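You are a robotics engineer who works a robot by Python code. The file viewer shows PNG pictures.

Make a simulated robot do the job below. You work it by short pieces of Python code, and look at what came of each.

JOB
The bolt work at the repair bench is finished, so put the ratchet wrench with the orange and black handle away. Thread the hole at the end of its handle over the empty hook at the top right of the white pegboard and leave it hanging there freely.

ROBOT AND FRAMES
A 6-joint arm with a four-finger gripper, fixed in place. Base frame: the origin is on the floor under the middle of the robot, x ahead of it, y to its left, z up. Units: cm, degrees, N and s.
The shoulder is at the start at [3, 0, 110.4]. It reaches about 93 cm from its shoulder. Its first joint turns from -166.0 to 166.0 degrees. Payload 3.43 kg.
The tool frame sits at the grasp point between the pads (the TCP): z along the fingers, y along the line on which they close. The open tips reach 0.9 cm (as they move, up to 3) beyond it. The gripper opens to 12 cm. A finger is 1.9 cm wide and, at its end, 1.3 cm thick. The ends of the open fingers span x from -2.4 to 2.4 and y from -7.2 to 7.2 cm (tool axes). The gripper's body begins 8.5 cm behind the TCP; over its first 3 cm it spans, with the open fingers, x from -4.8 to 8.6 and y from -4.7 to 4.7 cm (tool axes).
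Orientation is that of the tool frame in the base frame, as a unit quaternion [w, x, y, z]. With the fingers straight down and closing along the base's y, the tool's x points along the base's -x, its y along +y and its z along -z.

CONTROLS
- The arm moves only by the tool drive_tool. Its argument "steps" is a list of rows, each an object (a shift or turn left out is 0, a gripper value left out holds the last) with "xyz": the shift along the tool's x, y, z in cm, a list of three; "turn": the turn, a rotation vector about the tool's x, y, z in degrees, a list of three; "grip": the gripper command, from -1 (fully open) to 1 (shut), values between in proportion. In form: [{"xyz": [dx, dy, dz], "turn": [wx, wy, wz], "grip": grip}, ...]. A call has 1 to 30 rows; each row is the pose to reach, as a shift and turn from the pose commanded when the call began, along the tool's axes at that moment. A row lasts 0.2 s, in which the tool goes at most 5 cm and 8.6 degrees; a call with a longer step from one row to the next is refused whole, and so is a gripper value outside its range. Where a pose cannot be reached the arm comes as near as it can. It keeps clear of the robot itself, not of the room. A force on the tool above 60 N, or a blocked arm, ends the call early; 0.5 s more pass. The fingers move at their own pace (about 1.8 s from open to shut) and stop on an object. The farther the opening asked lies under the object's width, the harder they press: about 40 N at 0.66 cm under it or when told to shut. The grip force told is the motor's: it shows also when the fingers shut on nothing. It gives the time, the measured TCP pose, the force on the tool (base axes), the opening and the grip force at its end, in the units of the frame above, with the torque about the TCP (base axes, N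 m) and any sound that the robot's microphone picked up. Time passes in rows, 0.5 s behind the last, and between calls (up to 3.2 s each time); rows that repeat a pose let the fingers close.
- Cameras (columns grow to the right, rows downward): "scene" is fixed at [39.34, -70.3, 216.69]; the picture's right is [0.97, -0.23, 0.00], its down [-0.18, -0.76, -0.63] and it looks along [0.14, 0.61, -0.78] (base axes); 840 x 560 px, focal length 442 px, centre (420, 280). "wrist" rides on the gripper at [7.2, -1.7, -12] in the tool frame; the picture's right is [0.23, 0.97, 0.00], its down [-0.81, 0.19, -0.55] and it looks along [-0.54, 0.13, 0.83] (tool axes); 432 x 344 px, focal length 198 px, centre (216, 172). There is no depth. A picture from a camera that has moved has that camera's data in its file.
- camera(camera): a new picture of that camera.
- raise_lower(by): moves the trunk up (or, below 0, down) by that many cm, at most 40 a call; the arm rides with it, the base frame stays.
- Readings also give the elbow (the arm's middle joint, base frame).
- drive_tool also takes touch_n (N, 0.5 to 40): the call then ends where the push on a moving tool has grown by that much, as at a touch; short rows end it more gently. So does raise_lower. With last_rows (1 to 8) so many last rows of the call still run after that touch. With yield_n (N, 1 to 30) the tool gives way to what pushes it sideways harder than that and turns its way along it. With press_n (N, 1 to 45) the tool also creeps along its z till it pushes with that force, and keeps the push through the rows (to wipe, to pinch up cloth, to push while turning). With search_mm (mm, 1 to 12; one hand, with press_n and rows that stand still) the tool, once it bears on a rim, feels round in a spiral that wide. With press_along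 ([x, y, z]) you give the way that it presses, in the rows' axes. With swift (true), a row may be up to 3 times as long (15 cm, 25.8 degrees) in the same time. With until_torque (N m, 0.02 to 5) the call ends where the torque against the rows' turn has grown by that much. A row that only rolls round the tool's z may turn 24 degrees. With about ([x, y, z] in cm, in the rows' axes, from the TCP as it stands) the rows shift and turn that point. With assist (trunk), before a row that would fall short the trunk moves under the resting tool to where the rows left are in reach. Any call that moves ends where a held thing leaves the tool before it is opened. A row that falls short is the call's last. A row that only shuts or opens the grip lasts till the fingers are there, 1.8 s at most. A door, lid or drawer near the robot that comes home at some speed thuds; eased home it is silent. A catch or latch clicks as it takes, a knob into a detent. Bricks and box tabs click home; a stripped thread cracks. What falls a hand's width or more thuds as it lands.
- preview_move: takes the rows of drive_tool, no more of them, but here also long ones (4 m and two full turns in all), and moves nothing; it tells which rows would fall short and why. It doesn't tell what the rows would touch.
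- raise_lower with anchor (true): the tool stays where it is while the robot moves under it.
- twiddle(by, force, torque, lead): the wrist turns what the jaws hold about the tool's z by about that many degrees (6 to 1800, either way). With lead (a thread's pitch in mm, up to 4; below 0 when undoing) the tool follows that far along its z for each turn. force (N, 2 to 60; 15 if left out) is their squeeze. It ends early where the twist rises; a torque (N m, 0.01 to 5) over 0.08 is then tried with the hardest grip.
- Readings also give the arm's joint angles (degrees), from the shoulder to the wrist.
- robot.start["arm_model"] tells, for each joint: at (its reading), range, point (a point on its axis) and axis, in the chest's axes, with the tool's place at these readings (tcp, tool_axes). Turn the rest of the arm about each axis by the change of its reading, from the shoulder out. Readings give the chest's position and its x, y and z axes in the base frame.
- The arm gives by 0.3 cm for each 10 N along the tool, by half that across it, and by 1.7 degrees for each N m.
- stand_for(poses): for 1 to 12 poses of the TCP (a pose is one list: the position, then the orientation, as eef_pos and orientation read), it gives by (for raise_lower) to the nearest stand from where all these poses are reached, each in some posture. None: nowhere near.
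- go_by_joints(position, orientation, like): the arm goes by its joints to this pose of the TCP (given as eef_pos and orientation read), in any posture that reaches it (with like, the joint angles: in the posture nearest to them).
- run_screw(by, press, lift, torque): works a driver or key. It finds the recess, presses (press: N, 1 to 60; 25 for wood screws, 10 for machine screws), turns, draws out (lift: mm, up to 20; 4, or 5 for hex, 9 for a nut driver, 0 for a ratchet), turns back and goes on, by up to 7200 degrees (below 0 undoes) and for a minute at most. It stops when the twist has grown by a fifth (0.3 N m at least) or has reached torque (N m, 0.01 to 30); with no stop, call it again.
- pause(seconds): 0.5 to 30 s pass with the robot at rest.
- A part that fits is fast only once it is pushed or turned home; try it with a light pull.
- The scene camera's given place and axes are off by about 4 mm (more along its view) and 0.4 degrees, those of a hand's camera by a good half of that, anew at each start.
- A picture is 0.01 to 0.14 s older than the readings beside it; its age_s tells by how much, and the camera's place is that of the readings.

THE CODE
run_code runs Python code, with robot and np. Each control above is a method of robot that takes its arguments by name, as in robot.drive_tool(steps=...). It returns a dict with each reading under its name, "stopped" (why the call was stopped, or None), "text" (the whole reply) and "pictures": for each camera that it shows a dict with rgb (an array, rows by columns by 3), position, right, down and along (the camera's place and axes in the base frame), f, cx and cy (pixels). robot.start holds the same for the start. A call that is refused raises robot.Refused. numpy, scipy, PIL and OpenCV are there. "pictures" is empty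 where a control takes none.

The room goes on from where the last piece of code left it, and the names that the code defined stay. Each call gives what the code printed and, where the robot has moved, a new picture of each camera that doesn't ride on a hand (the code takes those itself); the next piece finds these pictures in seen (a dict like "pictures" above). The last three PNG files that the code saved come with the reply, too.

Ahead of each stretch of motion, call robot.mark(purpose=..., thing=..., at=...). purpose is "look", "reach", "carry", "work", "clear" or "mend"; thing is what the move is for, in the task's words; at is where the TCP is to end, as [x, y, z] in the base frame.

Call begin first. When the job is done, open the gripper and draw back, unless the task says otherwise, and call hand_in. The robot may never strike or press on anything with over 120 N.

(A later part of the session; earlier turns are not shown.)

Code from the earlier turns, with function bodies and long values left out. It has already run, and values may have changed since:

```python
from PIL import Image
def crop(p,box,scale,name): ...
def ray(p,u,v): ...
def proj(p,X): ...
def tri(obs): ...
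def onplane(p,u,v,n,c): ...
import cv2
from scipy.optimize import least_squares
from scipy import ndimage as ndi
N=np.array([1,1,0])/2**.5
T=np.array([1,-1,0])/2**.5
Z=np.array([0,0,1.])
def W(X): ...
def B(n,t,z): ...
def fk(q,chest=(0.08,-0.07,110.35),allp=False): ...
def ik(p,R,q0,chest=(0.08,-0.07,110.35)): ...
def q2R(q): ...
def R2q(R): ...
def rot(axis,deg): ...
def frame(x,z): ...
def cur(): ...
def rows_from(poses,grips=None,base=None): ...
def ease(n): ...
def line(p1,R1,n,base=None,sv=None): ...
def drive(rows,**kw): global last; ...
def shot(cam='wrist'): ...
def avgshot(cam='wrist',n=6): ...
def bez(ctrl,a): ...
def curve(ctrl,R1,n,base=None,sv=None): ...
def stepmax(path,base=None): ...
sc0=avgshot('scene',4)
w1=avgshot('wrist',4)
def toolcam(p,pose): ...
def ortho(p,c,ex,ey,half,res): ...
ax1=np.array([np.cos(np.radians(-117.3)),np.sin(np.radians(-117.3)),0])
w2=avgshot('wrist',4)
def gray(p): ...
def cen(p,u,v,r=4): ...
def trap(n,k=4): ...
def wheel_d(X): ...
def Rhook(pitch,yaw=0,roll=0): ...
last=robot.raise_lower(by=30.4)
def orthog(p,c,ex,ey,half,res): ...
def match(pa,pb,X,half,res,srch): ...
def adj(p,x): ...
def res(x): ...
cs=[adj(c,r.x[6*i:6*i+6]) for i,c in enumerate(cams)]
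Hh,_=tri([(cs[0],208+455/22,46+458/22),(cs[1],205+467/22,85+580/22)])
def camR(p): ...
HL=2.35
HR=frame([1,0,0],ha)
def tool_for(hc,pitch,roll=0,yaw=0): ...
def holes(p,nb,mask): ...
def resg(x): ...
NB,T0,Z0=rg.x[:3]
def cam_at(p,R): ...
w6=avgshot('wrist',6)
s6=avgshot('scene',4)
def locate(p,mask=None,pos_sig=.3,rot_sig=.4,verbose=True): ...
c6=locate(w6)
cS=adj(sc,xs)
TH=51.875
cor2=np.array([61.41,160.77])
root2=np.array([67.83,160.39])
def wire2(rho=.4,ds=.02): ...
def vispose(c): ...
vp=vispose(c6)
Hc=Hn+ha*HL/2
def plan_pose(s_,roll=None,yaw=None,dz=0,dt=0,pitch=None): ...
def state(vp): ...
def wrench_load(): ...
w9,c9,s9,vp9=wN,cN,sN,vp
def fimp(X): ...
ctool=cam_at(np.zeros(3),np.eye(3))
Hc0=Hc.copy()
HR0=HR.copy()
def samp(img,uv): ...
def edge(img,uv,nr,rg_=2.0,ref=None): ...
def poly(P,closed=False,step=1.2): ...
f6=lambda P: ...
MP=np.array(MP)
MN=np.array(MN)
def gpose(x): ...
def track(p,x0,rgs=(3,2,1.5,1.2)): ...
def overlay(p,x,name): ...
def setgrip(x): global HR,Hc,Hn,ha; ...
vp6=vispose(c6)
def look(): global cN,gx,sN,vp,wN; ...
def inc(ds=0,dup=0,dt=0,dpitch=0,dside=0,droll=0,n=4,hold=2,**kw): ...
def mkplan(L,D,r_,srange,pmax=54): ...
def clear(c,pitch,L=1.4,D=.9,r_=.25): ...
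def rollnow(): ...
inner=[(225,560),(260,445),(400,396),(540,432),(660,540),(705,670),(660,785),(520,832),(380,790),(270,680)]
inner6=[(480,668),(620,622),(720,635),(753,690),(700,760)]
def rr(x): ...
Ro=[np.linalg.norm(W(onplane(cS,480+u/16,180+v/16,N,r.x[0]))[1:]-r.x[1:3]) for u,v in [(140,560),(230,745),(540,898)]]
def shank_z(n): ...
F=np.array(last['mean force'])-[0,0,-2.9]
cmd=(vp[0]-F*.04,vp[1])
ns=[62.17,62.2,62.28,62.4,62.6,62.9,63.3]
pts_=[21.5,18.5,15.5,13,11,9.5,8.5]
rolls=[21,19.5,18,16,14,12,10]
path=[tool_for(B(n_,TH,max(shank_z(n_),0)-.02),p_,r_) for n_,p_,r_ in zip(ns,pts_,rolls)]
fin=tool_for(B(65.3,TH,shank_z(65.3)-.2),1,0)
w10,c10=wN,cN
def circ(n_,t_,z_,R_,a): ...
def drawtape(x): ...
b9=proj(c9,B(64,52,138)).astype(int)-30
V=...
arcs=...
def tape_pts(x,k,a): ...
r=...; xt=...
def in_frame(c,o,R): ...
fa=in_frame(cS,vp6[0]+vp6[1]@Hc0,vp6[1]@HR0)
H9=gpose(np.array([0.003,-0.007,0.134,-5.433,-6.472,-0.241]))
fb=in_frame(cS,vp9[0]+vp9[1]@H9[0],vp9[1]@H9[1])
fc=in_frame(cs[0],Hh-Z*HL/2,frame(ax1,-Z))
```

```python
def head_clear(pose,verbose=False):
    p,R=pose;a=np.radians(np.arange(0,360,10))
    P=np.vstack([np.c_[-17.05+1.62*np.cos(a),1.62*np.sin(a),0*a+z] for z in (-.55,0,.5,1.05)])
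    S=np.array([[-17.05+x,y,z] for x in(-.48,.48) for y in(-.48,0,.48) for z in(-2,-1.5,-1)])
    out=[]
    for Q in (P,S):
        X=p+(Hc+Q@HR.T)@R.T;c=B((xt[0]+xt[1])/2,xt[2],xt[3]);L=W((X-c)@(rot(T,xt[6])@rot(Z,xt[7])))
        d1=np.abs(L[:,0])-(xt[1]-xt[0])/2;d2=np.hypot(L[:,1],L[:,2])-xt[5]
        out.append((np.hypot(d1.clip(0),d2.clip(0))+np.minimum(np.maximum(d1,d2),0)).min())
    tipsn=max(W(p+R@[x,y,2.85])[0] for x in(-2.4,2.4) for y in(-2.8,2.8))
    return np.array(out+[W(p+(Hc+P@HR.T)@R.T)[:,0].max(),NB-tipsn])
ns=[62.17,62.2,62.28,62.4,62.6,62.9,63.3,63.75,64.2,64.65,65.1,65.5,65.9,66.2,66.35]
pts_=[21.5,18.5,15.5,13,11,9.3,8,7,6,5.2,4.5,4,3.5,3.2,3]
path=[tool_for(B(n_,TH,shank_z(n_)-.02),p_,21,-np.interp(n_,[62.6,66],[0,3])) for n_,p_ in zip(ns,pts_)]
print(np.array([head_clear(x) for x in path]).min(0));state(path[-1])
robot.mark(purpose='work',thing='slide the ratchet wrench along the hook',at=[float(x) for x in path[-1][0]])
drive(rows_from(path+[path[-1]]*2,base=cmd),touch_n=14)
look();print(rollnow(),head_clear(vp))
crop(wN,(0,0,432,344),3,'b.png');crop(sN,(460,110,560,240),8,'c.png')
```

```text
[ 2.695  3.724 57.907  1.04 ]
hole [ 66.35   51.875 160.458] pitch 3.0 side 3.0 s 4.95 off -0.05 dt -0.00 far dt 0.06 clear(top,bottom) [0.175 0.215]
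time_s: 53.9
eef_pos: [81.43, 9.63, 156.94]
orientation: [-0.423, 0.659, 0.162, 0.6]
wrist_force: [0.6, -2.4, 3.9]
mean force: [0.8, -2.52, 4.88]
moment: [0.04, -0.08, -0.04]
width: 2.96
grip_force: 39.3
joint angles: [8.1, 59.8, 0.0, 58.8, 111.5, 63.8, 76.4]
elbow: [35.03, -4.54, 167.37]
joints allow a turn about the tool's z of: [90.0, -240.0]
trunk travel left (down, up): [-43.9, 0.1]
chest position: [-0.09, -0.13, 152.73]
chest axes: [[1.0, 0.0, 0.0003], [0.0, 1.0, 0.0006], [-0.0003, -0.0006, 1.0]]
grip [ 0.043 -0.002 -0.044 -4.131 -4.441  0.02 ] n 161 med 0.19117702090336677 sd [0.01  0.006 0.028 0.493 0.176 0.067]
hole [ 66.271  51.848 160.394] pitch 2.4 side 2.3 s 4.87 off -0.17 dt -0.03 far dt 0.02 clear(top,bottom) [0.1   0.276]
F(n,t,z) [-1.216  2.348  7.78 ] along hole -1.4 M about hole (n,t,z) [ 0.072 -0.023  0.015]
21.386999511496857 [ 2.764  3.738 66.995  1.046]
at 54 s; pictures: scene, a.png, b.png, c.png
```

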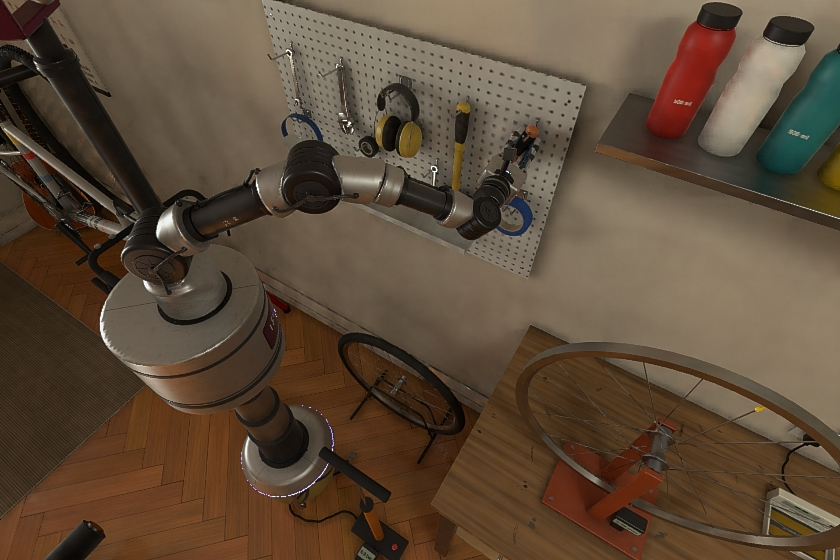

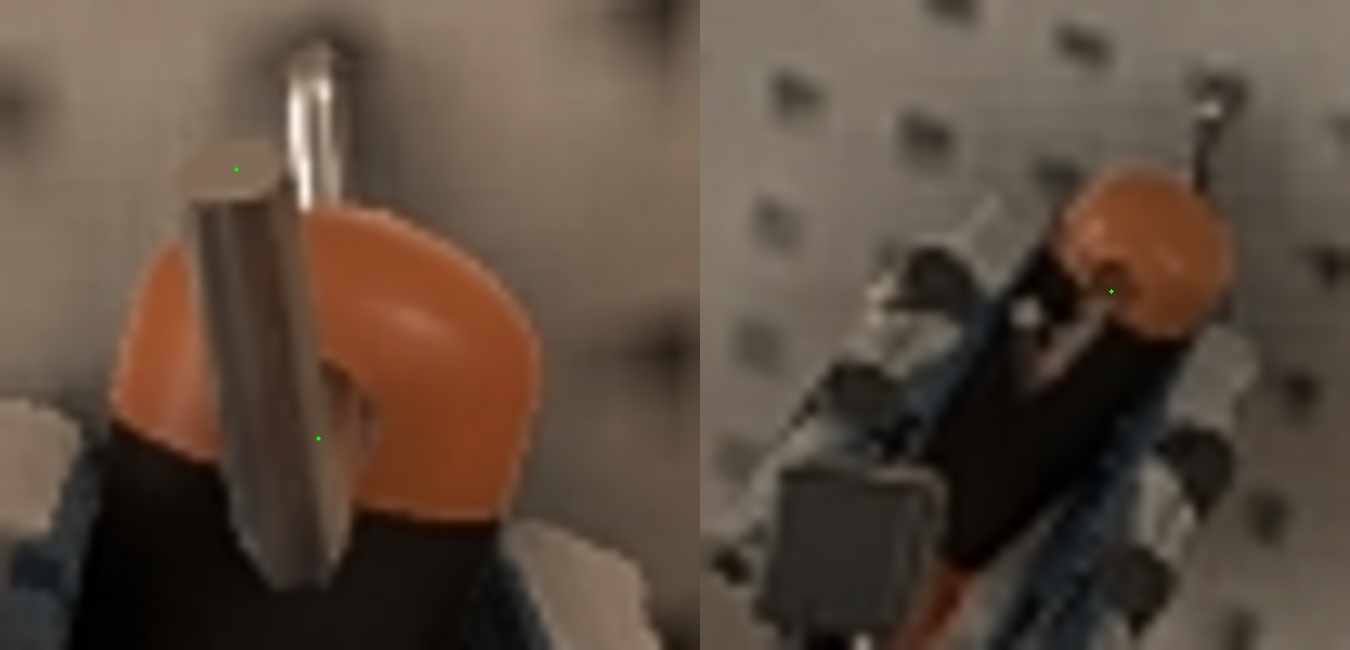

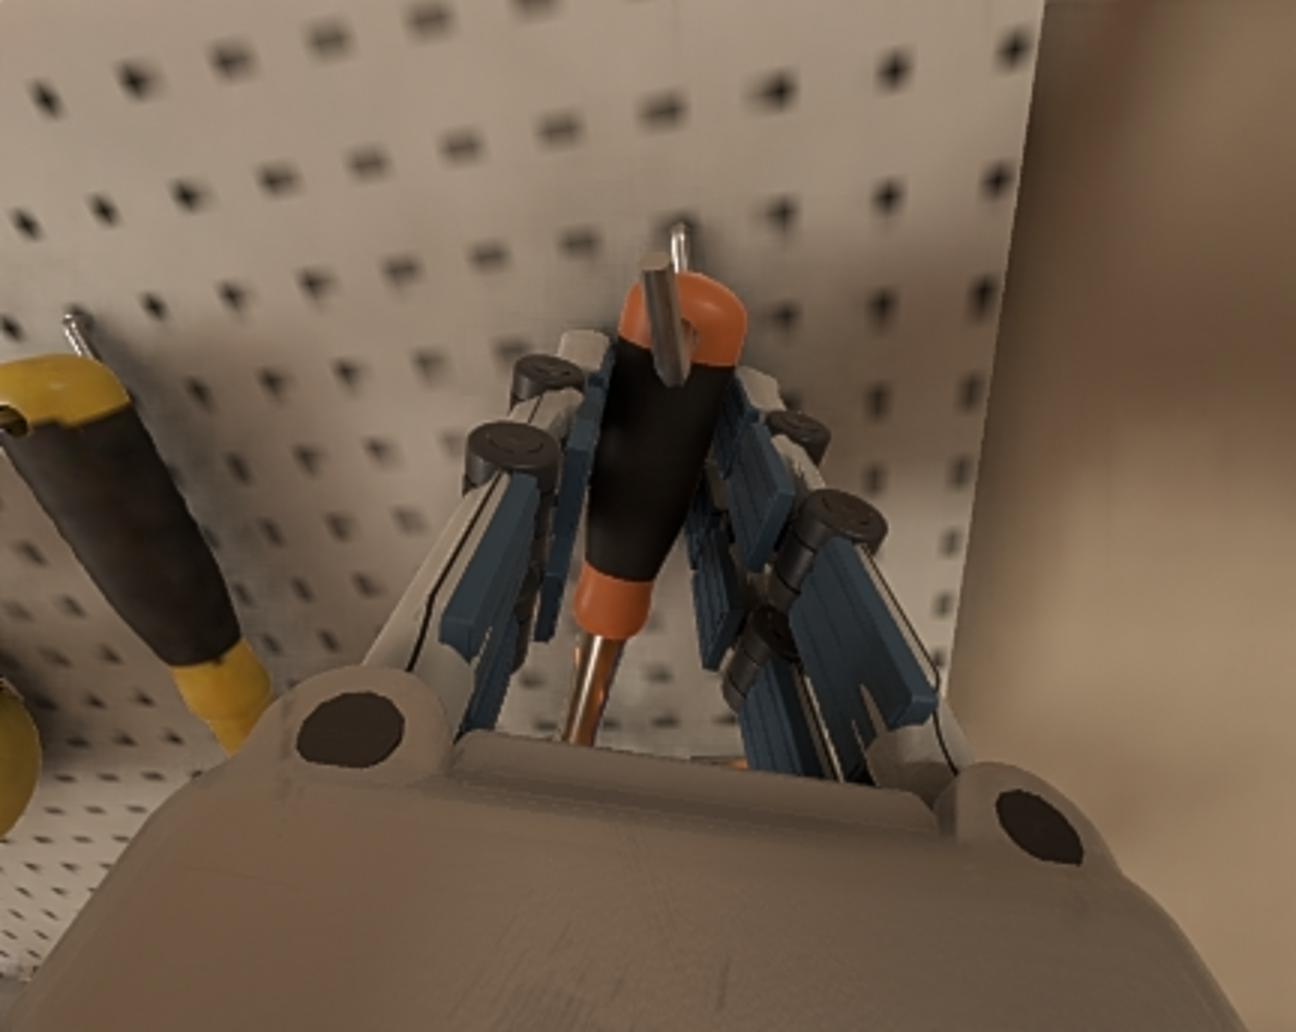

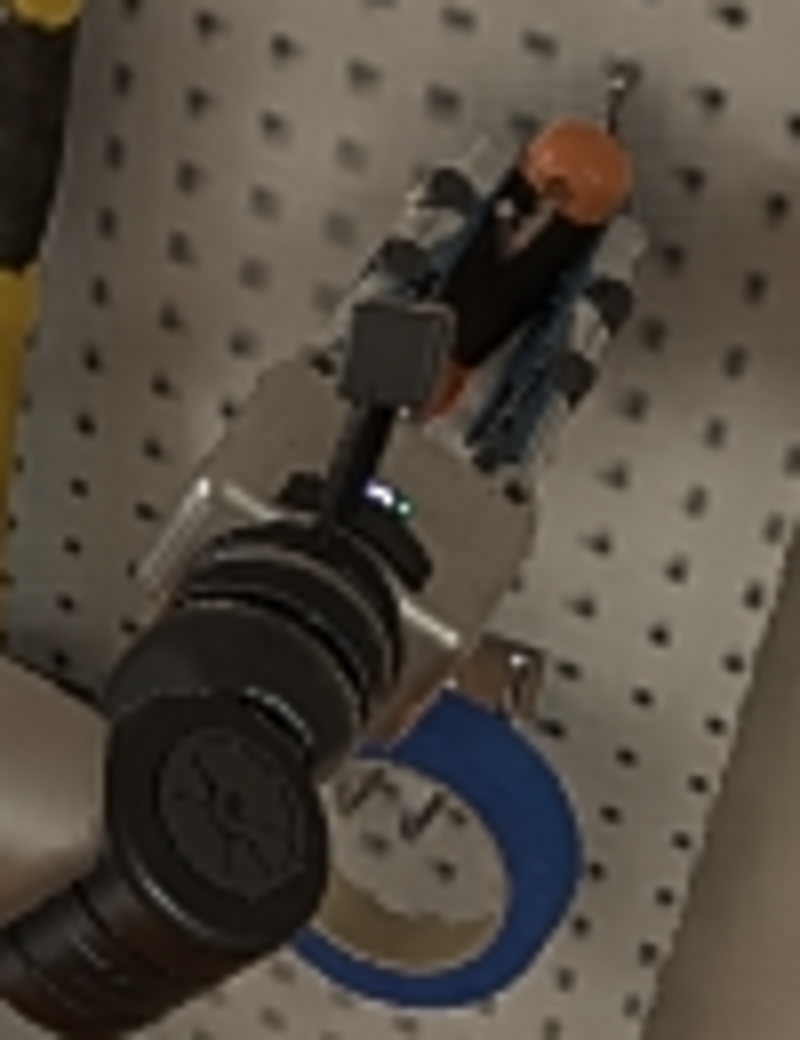

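```python
MP_all,MN_all=MP.copy(),MN.copy()
gprev=np.array([-0.008,0.002,0.089,-5.147,-5.297,-0.014])
c,R=gpose(gprev);uv=proj(ctool,c+MP_all@R.T)
keep=~((uv[:,0]>211)&(uv[:,0]<241)&(uv[:,1]<135))
MP,MN=MP_all[keep],MN_all[keep]
ga=track(w10,gprev,(1.5,1.2));gb=track(wN,gprev,(1.5,1.2));print(gb-ga)
gx=gprev.copy();setgrip(gx);state(vp)
def look2():
    global wN,cN,vp,sN
    wN=avgshot('wrist',4);cN=locate(wN,verbose=False);vp=vispose(cN);print('grip change',track(wN,gprev,(2.5,1.5,1.2))-ga);state(vp);sN=avgshot('scene',2);wrench_load();print(rollnow(),head_clear(vp))
    crop(wN,(0,0,432,344),3,'b.png');crop(sN,(460,110,560,240),8,'c.png')
for n_ in (66.9,67.2):
  for p_ in (1,2,3.4):
    print(n_,p_,head_clear(tool_for(B(n_,TH,shank_z(n_)-.15),p_,0,-2)),np.array([head_clear(tool_for(B(n_,TH,shank_z(n_)-.15),p_,r_,-2)) for r_ in range(0,15,2)]).min(0))
h0=W(vp[0]+vp[1]@Hc)
tg=tool_for(B(67.15,h0[1]+.04,h0[2]-.05+.12),2.5,14,-2.5)
print(head_clear(tg))
path=line(*tg,6,base=vp)
robot.mark(purpose='work',thing='slide the ratchet wrench along the hook',at=[float(x) for x in tg[0]])
drive(rows_from(path+[path[-1]]*2,base=vp))
look2()
```

```text
grip [ 0.001  0.002  0.067  0.817 -5.128  0.289] n 115 med 0.1833188843045631 sd [0.013 0.007 0.038 2.853 0.322 0.149]
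grip [ 0.05   0.008 -0.06   0.165 -4.377  0.322] n 113 med 0.14617903239413169 sd [0.012 0.008 0.035 2.733 0.245 0.154]
[ 0.05   0.006 -0.128 -0.652  0.752  0.033]
hole [ 66.406  51.824 160.356] pitch 3.6 side 2.9 s 5.01 off -0.10 dt -0.05 far dt 0.01 clear(top,bottom) [0.08  0.316]
66.9 1 [ 0.64   0.43  67.715  0.332] [ 0.64   0.426 67.715  0.289]
66.9 2 [ 0.326  0.458 67.434  0.432] [ 0.326  0.454 67.434  0.397]
66.9 3.4 [-0.116  0.495 67.048  0.572] [-0.116  0.492 67.048  0.548]
67.2 1 [ 0.94   0.427 68.015  0.032] [ 0.94   0.423 68.015 -0.011]
67.2 2 [ 0.624  0.455 67.734  0.132] [ 0.624  0.451 67.734  0.097]
67.2 3.4 [ 0.185  0.492 67.348  0.272] [ 0.185  0.488 67.348  0.248]
[ 1.257  2.062 67.757  0.211]
time_s: 55.6
eef_pos: [82.39, 9.89, 156.9]
orientation: [-0.392, 0.645, 0.211, 0.621]
wrist_force: [-0.1, 0.2, 2.2]
mean force: [-0.24, -0.93, 2.31]
moment: [0.01, -0.11, 0.0]
width: 2.96
grip_force: 39.8
joint angles: [8.1, 63.1, 0.0, 52.1, 109.0, 64.1, 73.3]
elbow: [35.84, -4.64, 165.49]
joints allow a turn about the tool's z of: [100.0, -240.0]
trunk travel left (down, up): [-43.9, 0.1]
chest position: [-0.11, 0.0, 152.73]
chest axes: [[1.0, 0.0, 0.0003], [0.0, 1.0, 0.0001], [-0.0003, -0.0001, 1.0]]
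grip [ 0.054  0.003 -0.069 -0.79  -4.311  0.292] n 115 med 0.19997176881370754 sd [0.013 0.01  0.037 2.923 0.245 0.175]
grip change [ 0.053  0.001 -0.136 -1.607  0.817  0.003]
hole [ 67.265  51.816 160.326] pitch 2.8 side 2.4 s 5.87 off -0.15 dt -0.06 far dt -0.01 clear(top,bottom) [0.097 0.292]
F(n,t,z) [-0.827  0.488  5.21 ] along hole -1.1 M about hole (n,t,z) [0.012 0.028 0.015]
14.279518038983229 [ 1.24   2.045 67.768  0.13 ]
at 56 s; pictures: scene, b.png, c.png
```

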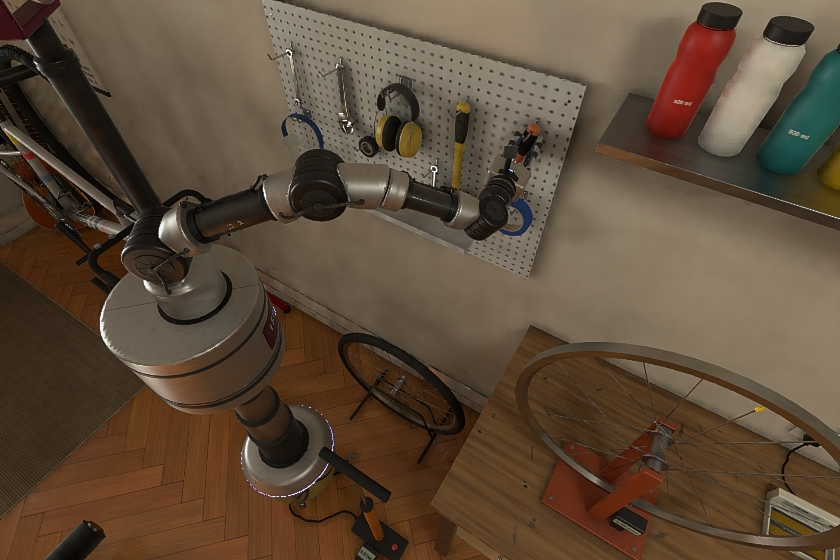

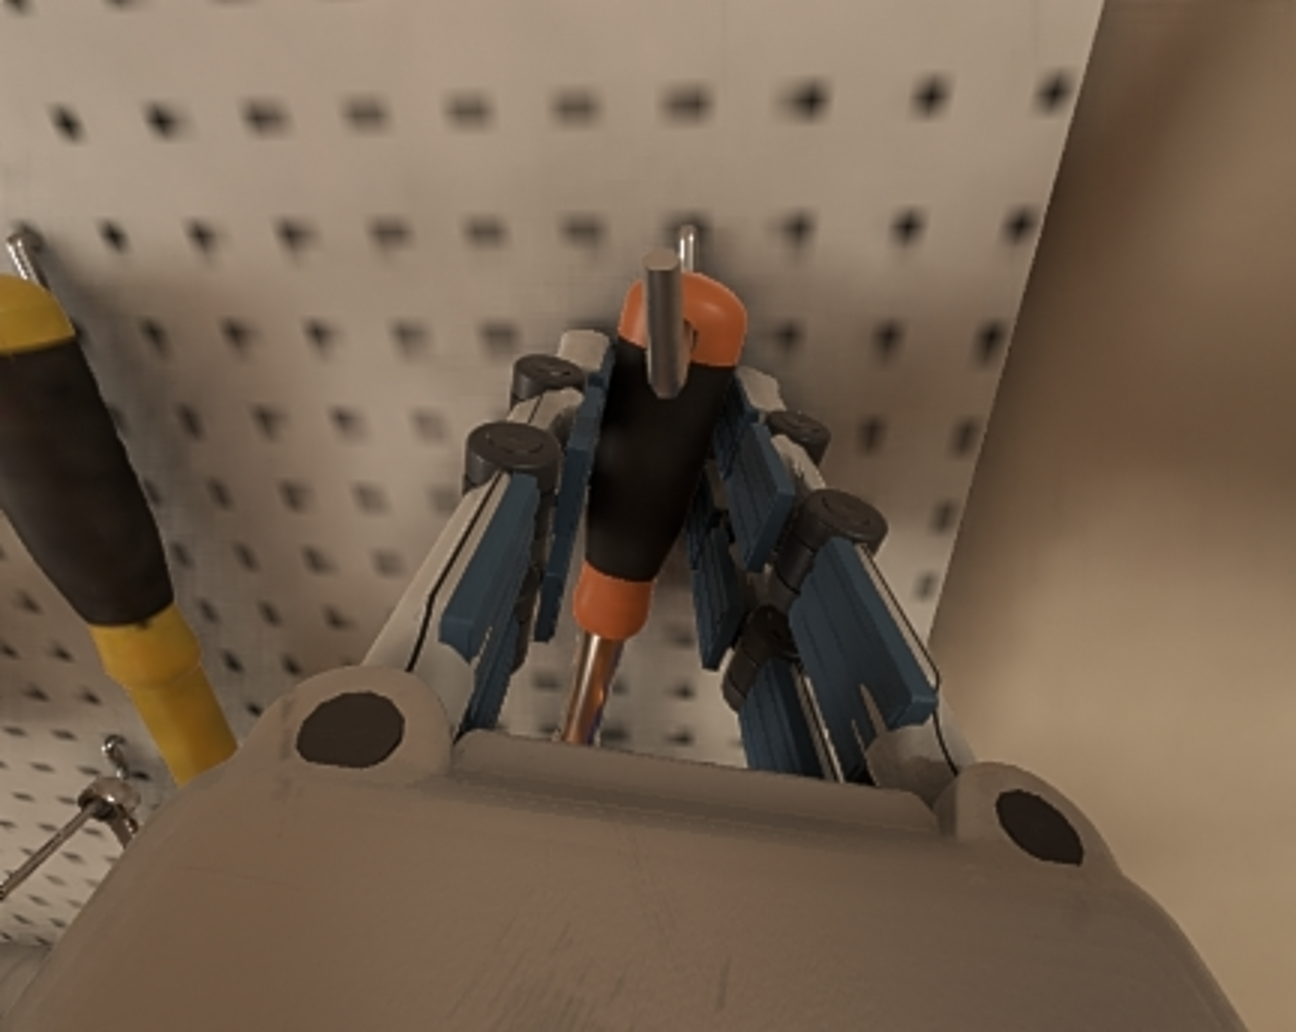

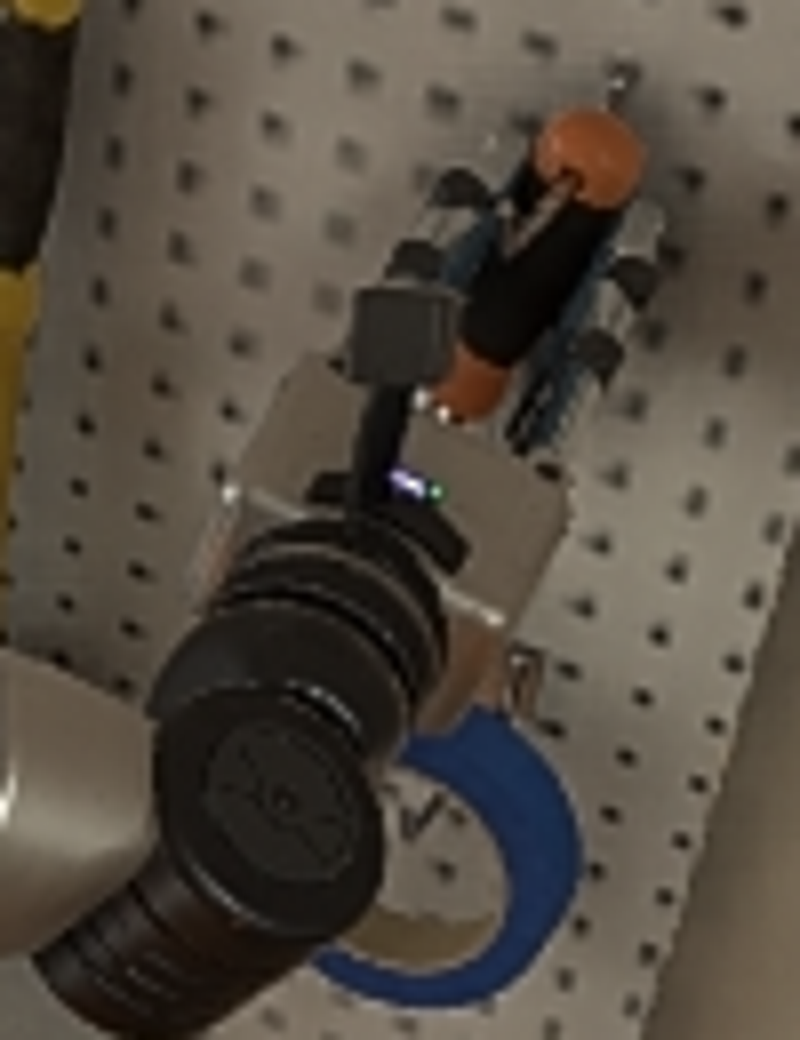

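```python
h0=W(vp[0]+vp[1]@Hc)
path=[tool_for(B(h0[0]+.05*a,h0[1]+.02*a,h0[2]+.04*a),2.8-.1*a,14.3*(1-a),-2.4) for a in ease(8)]
print(np.array([head_clear(x) for x in path]))
robot.mark(purpose='carry',thing='ratchet wrench to hang plumb on the hook',at=[float(x) for x in path[-1][0]])
drive(rows_from(path+[path[-1]]*3,base=vp))
look2()
```

```text
[[ 1.176  1.962 67.781  0.125]
 [ 0.916  1.658 67.766  0.124]
 [ 0.652  1.259 67.743  0.121]
 [ 0.557  0.89  67.719  0.118]
 [ 0.532  0.653 67.695  0.114]
 [ 0.517  0.567 67.677  0.11 ]
 [ 0.515  0.57  67.666  0.106]
 [ 0.511  0.573 67.662  0.105]]
time_s: 57.9
eef_pos: [82.98, 9.32, 156.84]
orientation: [-0.317, 0.621, 0.302, 0.65]
wrist_force: [-1.8, -2.0, -0.6]
mean force: [-1.5, -1.9, 0.24]
moment: [0.02, -0.05, -0.02]
width: 2.96
grip_force: 39.9
joint angles: [8.9, 65.7, 0.0, 45.4, 104.1, 64.0, 65.0]
elbow: [36.34, -5.16, 163.89]
joints allow a turn about the tool's z of: [100.0, -230.0]
trunk travel left (down, up): [-43.9, 0.1]
chest position: [-0.1, -0.02, 152.73]
chest axes: [[1.0, 0.0, 0.0002], [0.0, 1.0, 0.0003], [-0.0002, -0.0003, 1.0]]
grip [ 0.089 -0.037 -0.151  0.489 -3.817  0.035] n 113 med 0.2022615020129327 sd [0.013 0.008 0.037 2.878 0.265 0.123]
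grip change [ 0.089 -0.039 -0.219 -0.328  1.311 -0.254]
hole [ 67.232  51.901 160.333] pitch 2.7 side 2.7 s 5.84 off -0.17 dt 0.03 far dt 0.08 clear(top,bottom) [0.099 0.285]
F(n,t,z) [-2.404  0.283  3.14 ] along hole -2.5 M about hole (n,t,z) [-0.029 -0.026 -0.019]
-0.03054980813766904 [ 0.435  0.533 67.595  0.201]
at 58 s; pictures: scene, b.png, c.png
```

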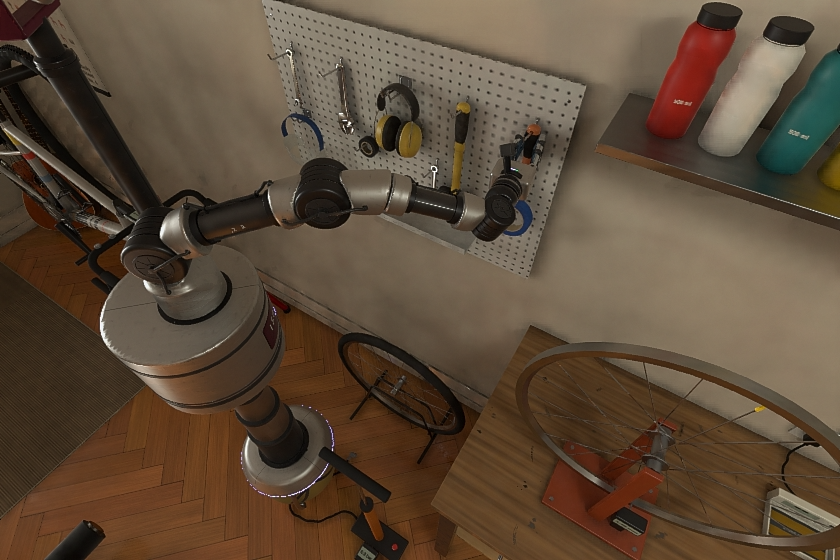

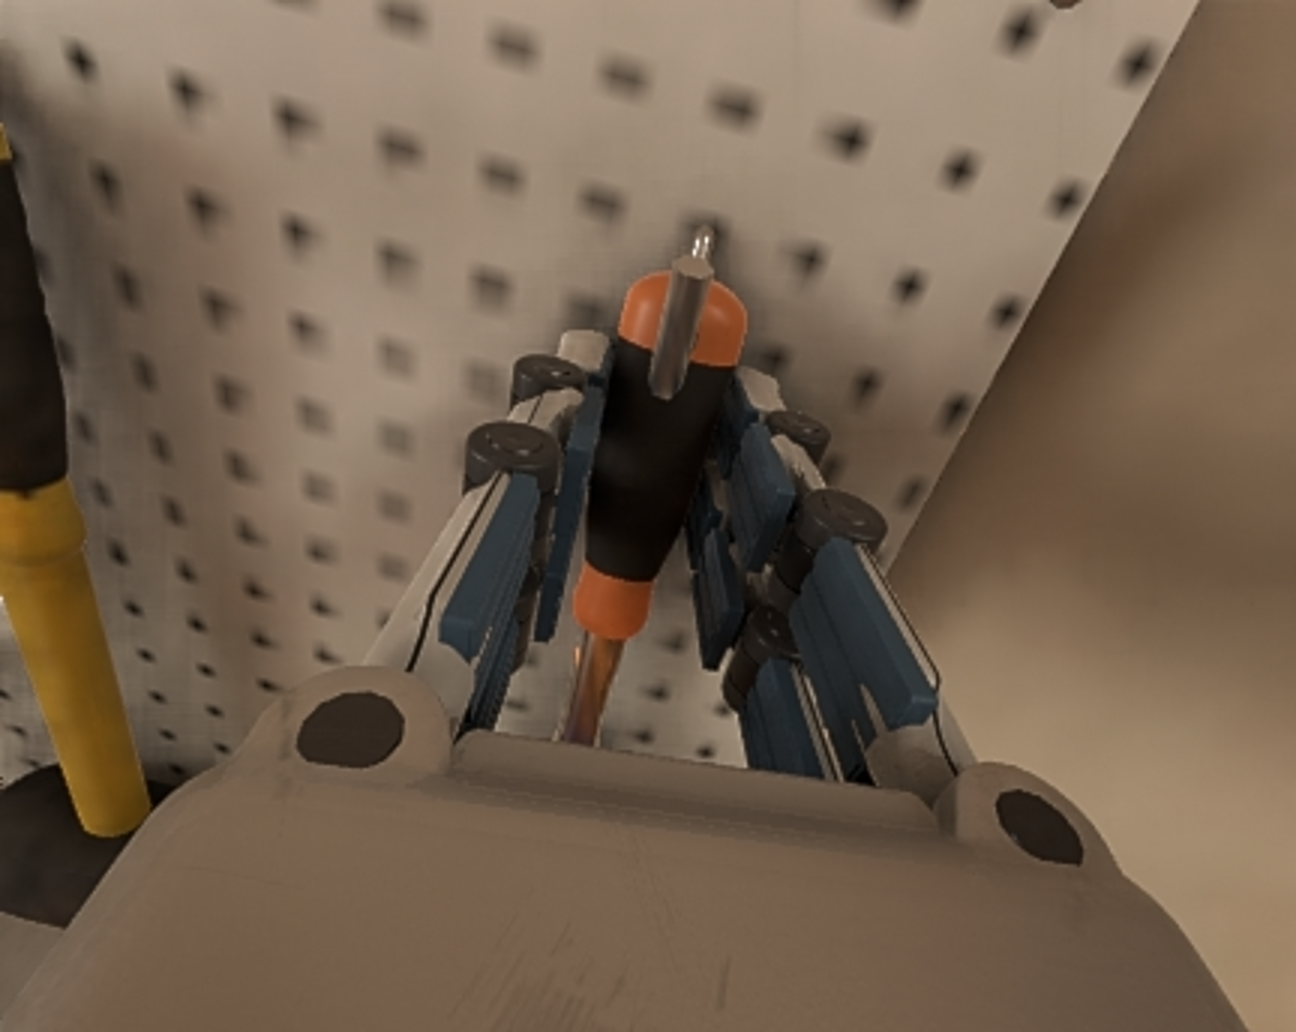

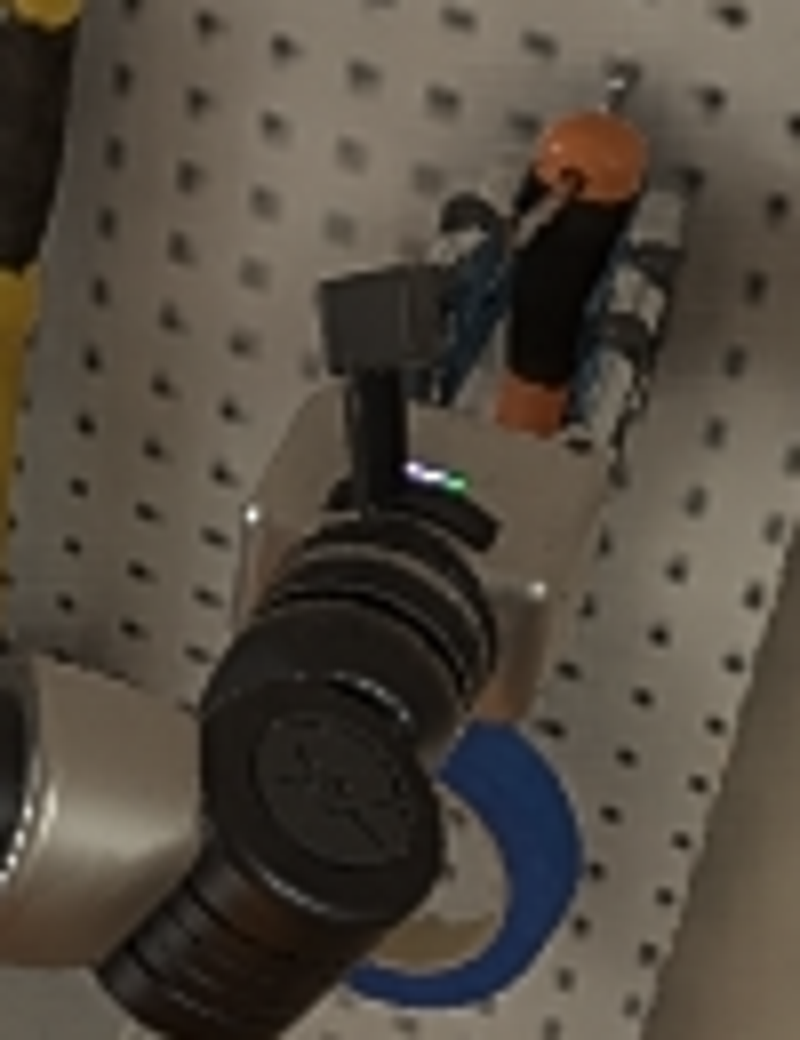

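```python
p0,R0=vp
pe=p0-N*21-T*7+Z*1
path=[(p0,R0)]*3+curve([p0-N*10,p0-N*17,pe],R0,14,base=vp)
grips=[.42,.15,.1]+[.1]*4+[-1]*10
rows=rows_from(path,grips,base=vp)
pv=robot.preview_move(steps=rows)['text'];print(pv);assert pv.startswith('every')
robot.mark(purpose='clear',thing='ratchet wrench hanging on the hook',at=[float(x) for x in pe])
drive(rows)
wE=avgshot('wrist',3);sE=avgshot('scene',3)
crop(wE,(0,0,432,344),3,'b.png');crop(sE,(470,110,570,245),8,'c.png')
```

```text
every row is in reach
time_s: 62.3
eef_pos: [63.24, -0.6, 157.74]
orientation: [-0.314, 0.622, 0.301, 0.651]
wrist_force: [0.3, 0.2, 0.3]
moment: [-0.02, 0.02, -0.01]
width: 12.0
grip_force: 0.1
joint angles: [24.0, 37.8, 0.0, 100.4, 102.5, 82.4, 40.7]
elbow: [25.44, -10.03, 178.65]
joints allow a turn about the tool's z of: [130.0, -210.0]
trunk travel left (down, up): [-43.9, 0.1]
chest position: [-0.07, 0.01, 152.73]
chest axes: [[1.0, 0.0, 0.0], [0.0, 1.0, 0.0001], [0.0, -0.0001, 1.0]]
at 62 s; pictures: scene, b.png, c.png
```

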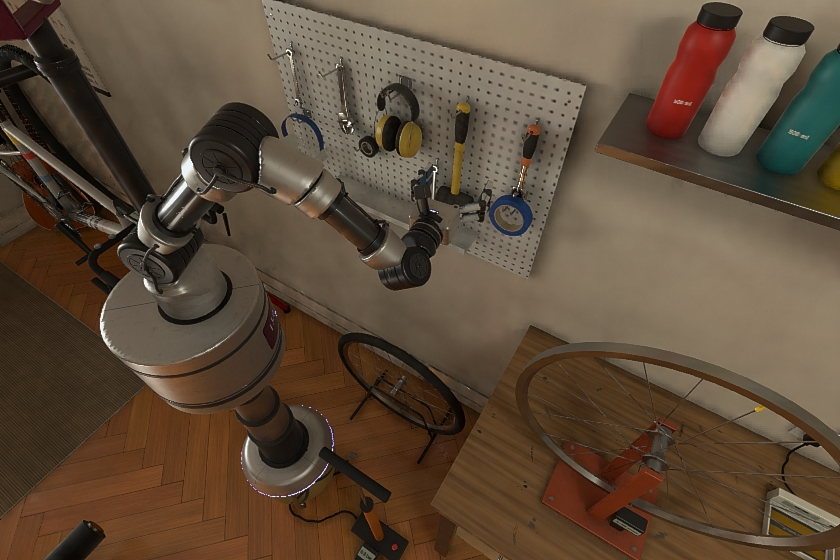

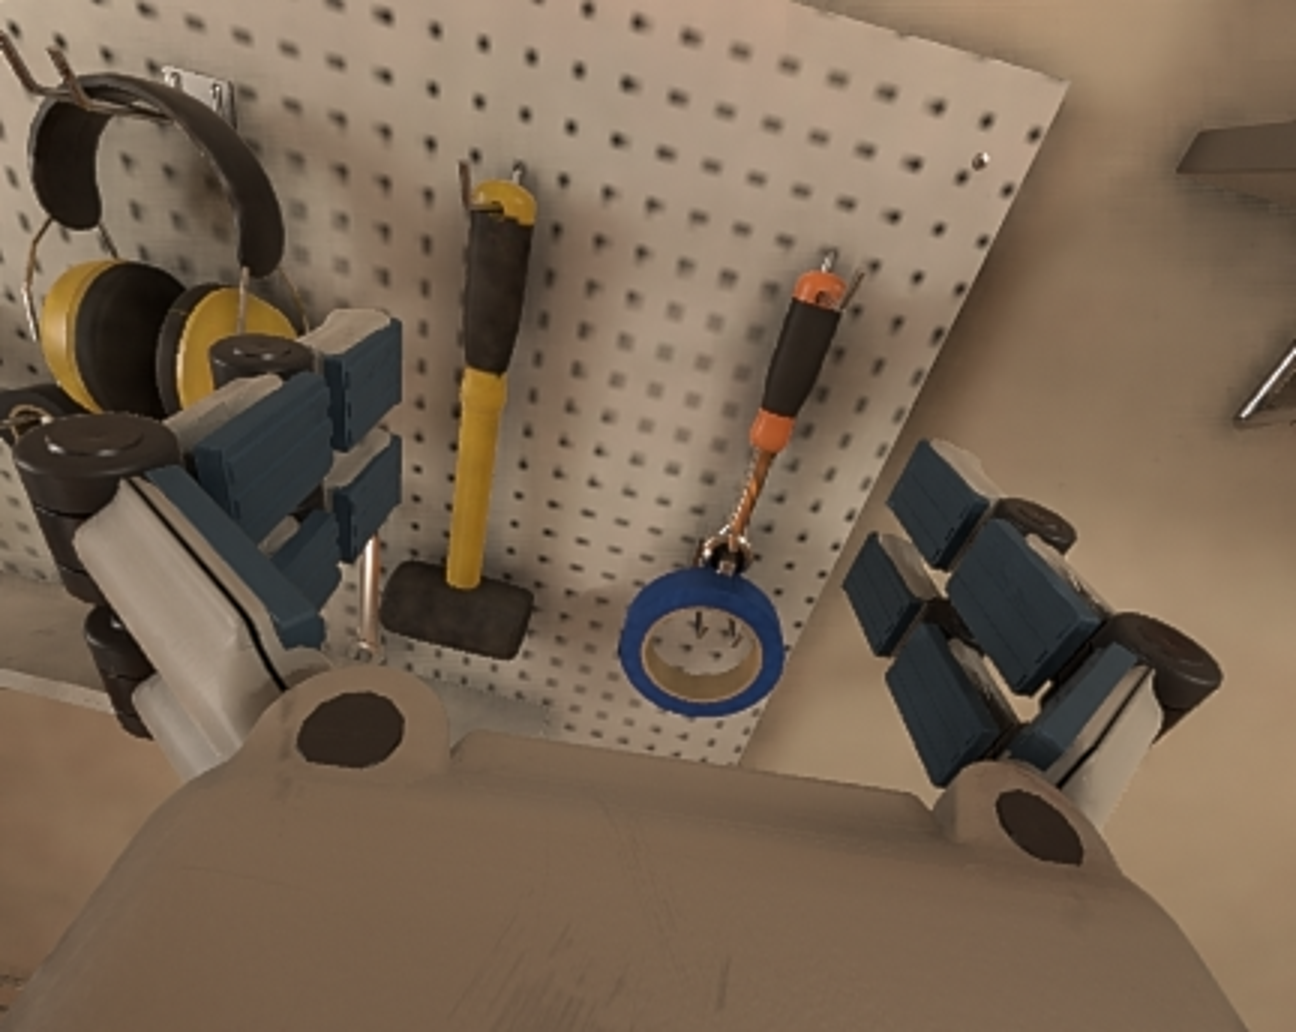

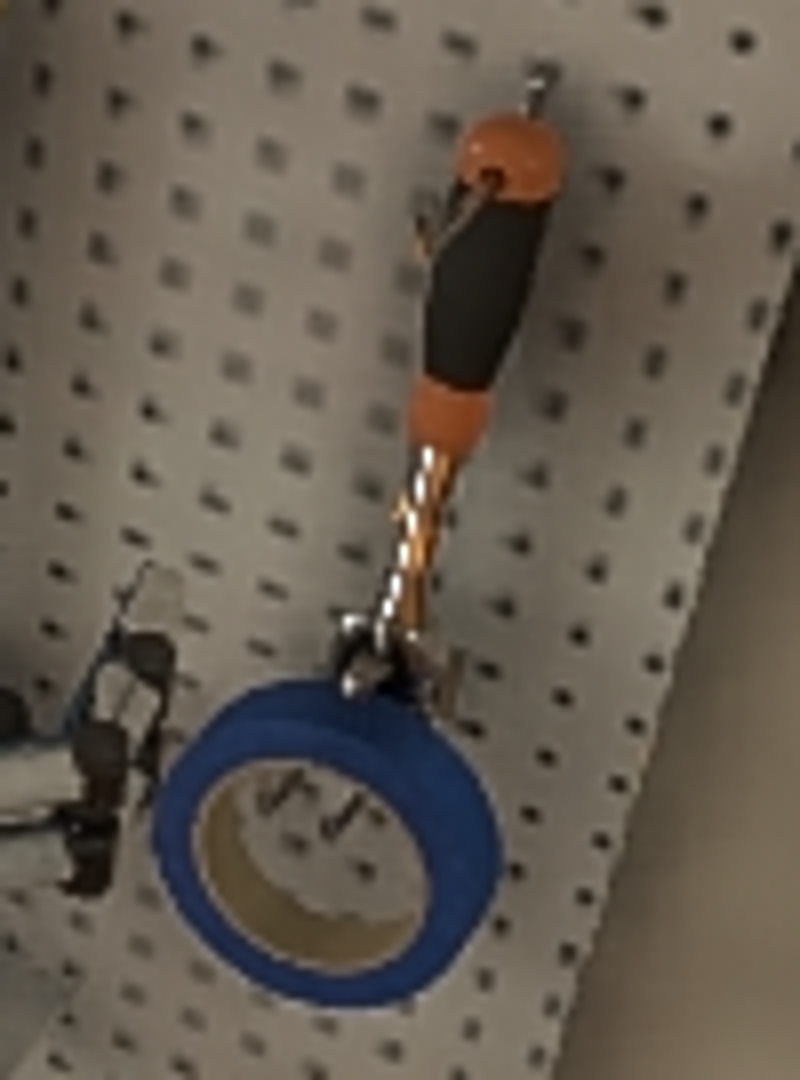

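```python
wF=avgshot('wrist',6);sF=avgshot('scene',6)
m=np.zeros((344,432),np.uint8);cv2.fillPoly(m,[(np.array([(545,10),(780,10),(1060,90),(900,440),(830,570),(790,600),(780,520),(880,260),(790,250),(690,540),(610,600),(545,600)])/3).astype(np.int32)],1)
cF=locate(wF,mask=m)
crop(wF,(222,165,262,205),24,'a.png');crop(sF,(500,175,536,211),26,'b.png')
d=np.abs(ndi.gaussian_filter(gray(sF)/gray(sF).mean()-gray(sc0)/gray(sc0).mean(),1))
Image.fromarray(np.clip(d*600,0,255).astype(np.uint8)).save('c.png')
print('change since release',np.abs(gray(wF)-gray(wE))[85:195,225:290].mean(),np.abs(gray(wF)-gray(wE))[85:195,140:205].mean())
print('hole',W(tri([(cF,823/3,297/3),(cS,470+492/8,110+181/8)])[0]))
```

```text
located 62 [ 0.134  0.048 -0.043] [-0.025 -0.102  0.192] 0.26
change since release 1.9674729603729604 1.883525174825175
hole [ 66.043  51.829 160.428]
at 62 s; pictures: a.png, b.png, c.png
```

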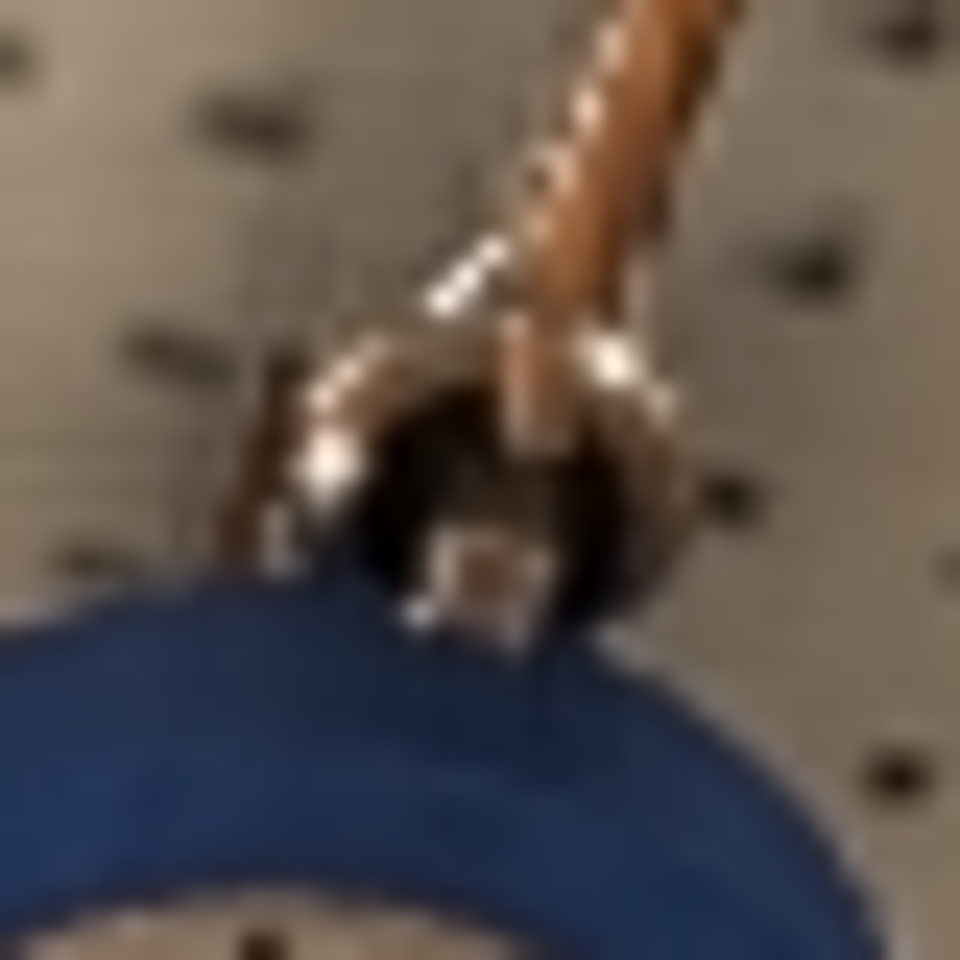

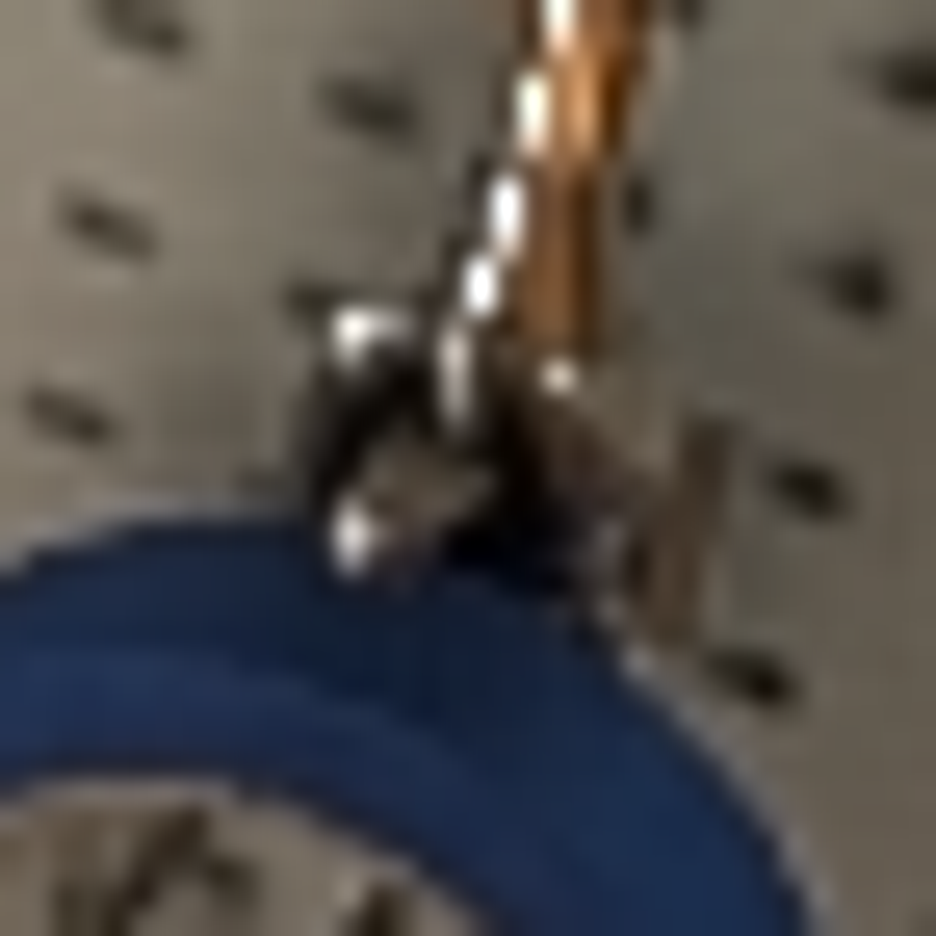

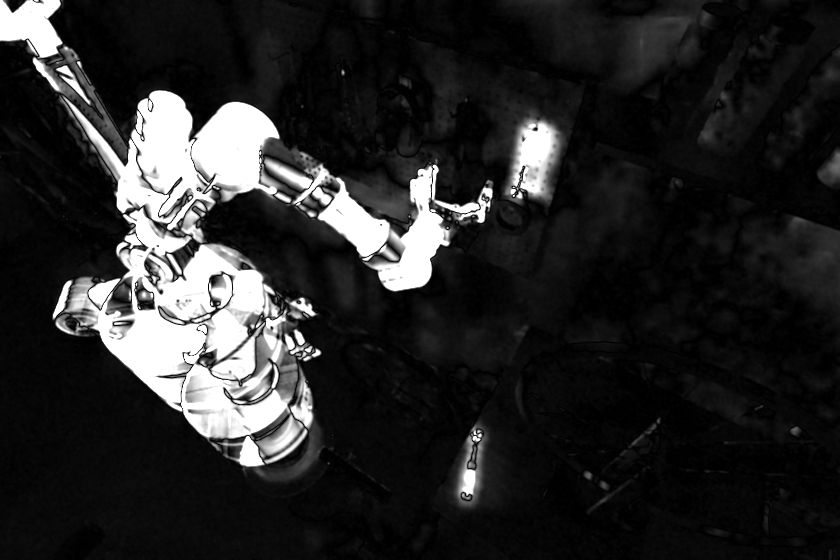

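```python
for nm,a,b in (('stud end',(487,587),(378,535)),('disc',(492,520),(440,468)),('lever end',(537,440),(460,410))):
    X,e=tri([(cF,222+a[0]/24,165+a[1]/24),(cS,500+b[0]/26,175+b[1]/26)]);print(nm,W(X),e)
print('tape back top',W(tape_pts(xt,2,[0])),(proj(cF,tape_pts(xt,2,[-20,0,20]))-[222,165])*24)
```

```text
stud end [ 63.98   51.676 143.587] [array([ 0.001, -0.043]), array([-0.007, -0.004])]
disc [ 65.28   51.765 143.462] [array([-0.026, -0.321]), array([-0.018,  0.22 ])]
lever end [ 65.15   51.87  144.365] [array([-0.014, -0.155]), array([-0.008,  0.086])]
tape back top [[ 65.363  51.83  142.335]] [[230.448 590.92 ]
 [458.975 615.414]
 [663.775 704.392]]
at 62 s; pictures: none, as the robot has not moved
```

```python
V2=V+[(wF,cF,None,None),(sF,cS,None,None)]
arcs2=arcs+[(4,0,0,355),(4,1,110,290),(4,2,-60,-20),(4,2,20,70),(5,0,0,350),(5,1,140,290),(5,2,-50,-15),(5,2,35,100)]
x2=xt.copy()
for it in range(3):
    E=[]
    for v,k,a0,a1 in arcs2:
        a=np.arange(a0,a1,4.);uv=proj(V2[v][1],tape_pts(x2,k,a));tg=proj(V2[v][1],tape_pts(x2,k,a+.5))-uv;tg/=np.linalg.norm(tg,axis=1)[:,None];nr=np.c_[tg[:,1],-tg[:,0]]
        t,g=edge(V2[v][0]['rgb'],uv,nr,1.6);ok=g>15;E.append((v,k,a[ok],(uv+t[:,None]*nr)[ok],nr[ok]))
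    r=least_squares(lambda x:np.concatenate([((proj(V2[v][1],tape_pts(x,k,a))-e)*nr).sum(1)/.25 for v,k,a,e,nr in E]),x2,loss='cauchy');x2=r.x
print(x2,np.median(abs(r.fun))*.25,'back top',W(tape_pts(x2,2,[0])))
for v,k,a,e,nr in E: print(v,k,round(float(np.median(((proj(V2[v][1],tape_pts(x2,k,a))-e)*nr).sum(1))),2),end=' | ')
print()
# wrench frame hanging aligned with the shank
def hangframe(n_,pt,t_=TH): return B(n_,t_,shank_z(n_)-.18),Rhook(pt)
def headpts():
    a=np.radians(np.arange(0,360,15));o=[]
    o.append((np.c_[-17.05+1.6*np.cos(a),1.6*np.sin(a),0*a-.55],(0,255,0)))
    o.append((np.c_[-17.05+1.12*np.cos(a),1.12*np.sin(a),0*a-.55],(255,255,0)))
    o.append((np.array([[-17.05+x,y,-2.0] for x in(-.48,.48) for y in(-.48,.48)]),(255,0,0)))
    return o
o,R=hangframe(67.2,3.2);ims=[]
for p,c,box in ((wF,in_frame(cF,o,R),(227,170,257,200)),(sF,in_frame(cS,o,R),(502,178,532,208)),(w1,fc,(183,177,213,207)),(s6,fa,(428,161,458,191)),(s9,fb,(440,165,470,195)),(sc0,in_frame(cS,Hh-Z*HL/2,frame(ax1,-Z)),(462,420,492,450))):
    im=np.array(Image.fromarray((255*(np.clip(p['rgb']/200,0,1))**.7).astype(np.uint8)).crop(box).resize((480,480),Image.BICUBIC))
    for P,col in headpts():
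        for u in (proj(c,P)-box[:2])*16: cv2.circle(im,(int(u[0]),int(u[1])),2,col,-1)
    ims.append(im)
Image.fromarray(np.vstack([np.hstack(ims[:3]),np.hstack(ims[3:])])).save('a.png')
crop(w2,(170,220,210,255),20,'b.png')
crop(wF,(255,78,300,115),22,'c.png')
```

```text
[ 62.546  65.033  51.842 136.922   4.136   5.566  -2.795  -0.034] 0.14909718462187102 back top [[ 65.303  51.842 142.42 ]]
0 0 -0.05 | 0 1 -0.15 | 0 2 0.05 | 1 0 -0.07 | 1 1 0.11 | 1 2 -0.01 | 2 0 0.05 | 2 1 0.15 | 2 2 -0.05 | 3 2 0.1 | 3 0 1.12 | 4 0 0.05 | 4 1 0.26 | 4 2 0.0 | 4 2 -0.24 | 5 0 -0.07 | 5 1 -0.15 | 5 2 0.1 | 5 2 0.05 |
at 62 s; pictures: a.png, b.png, c.png
```

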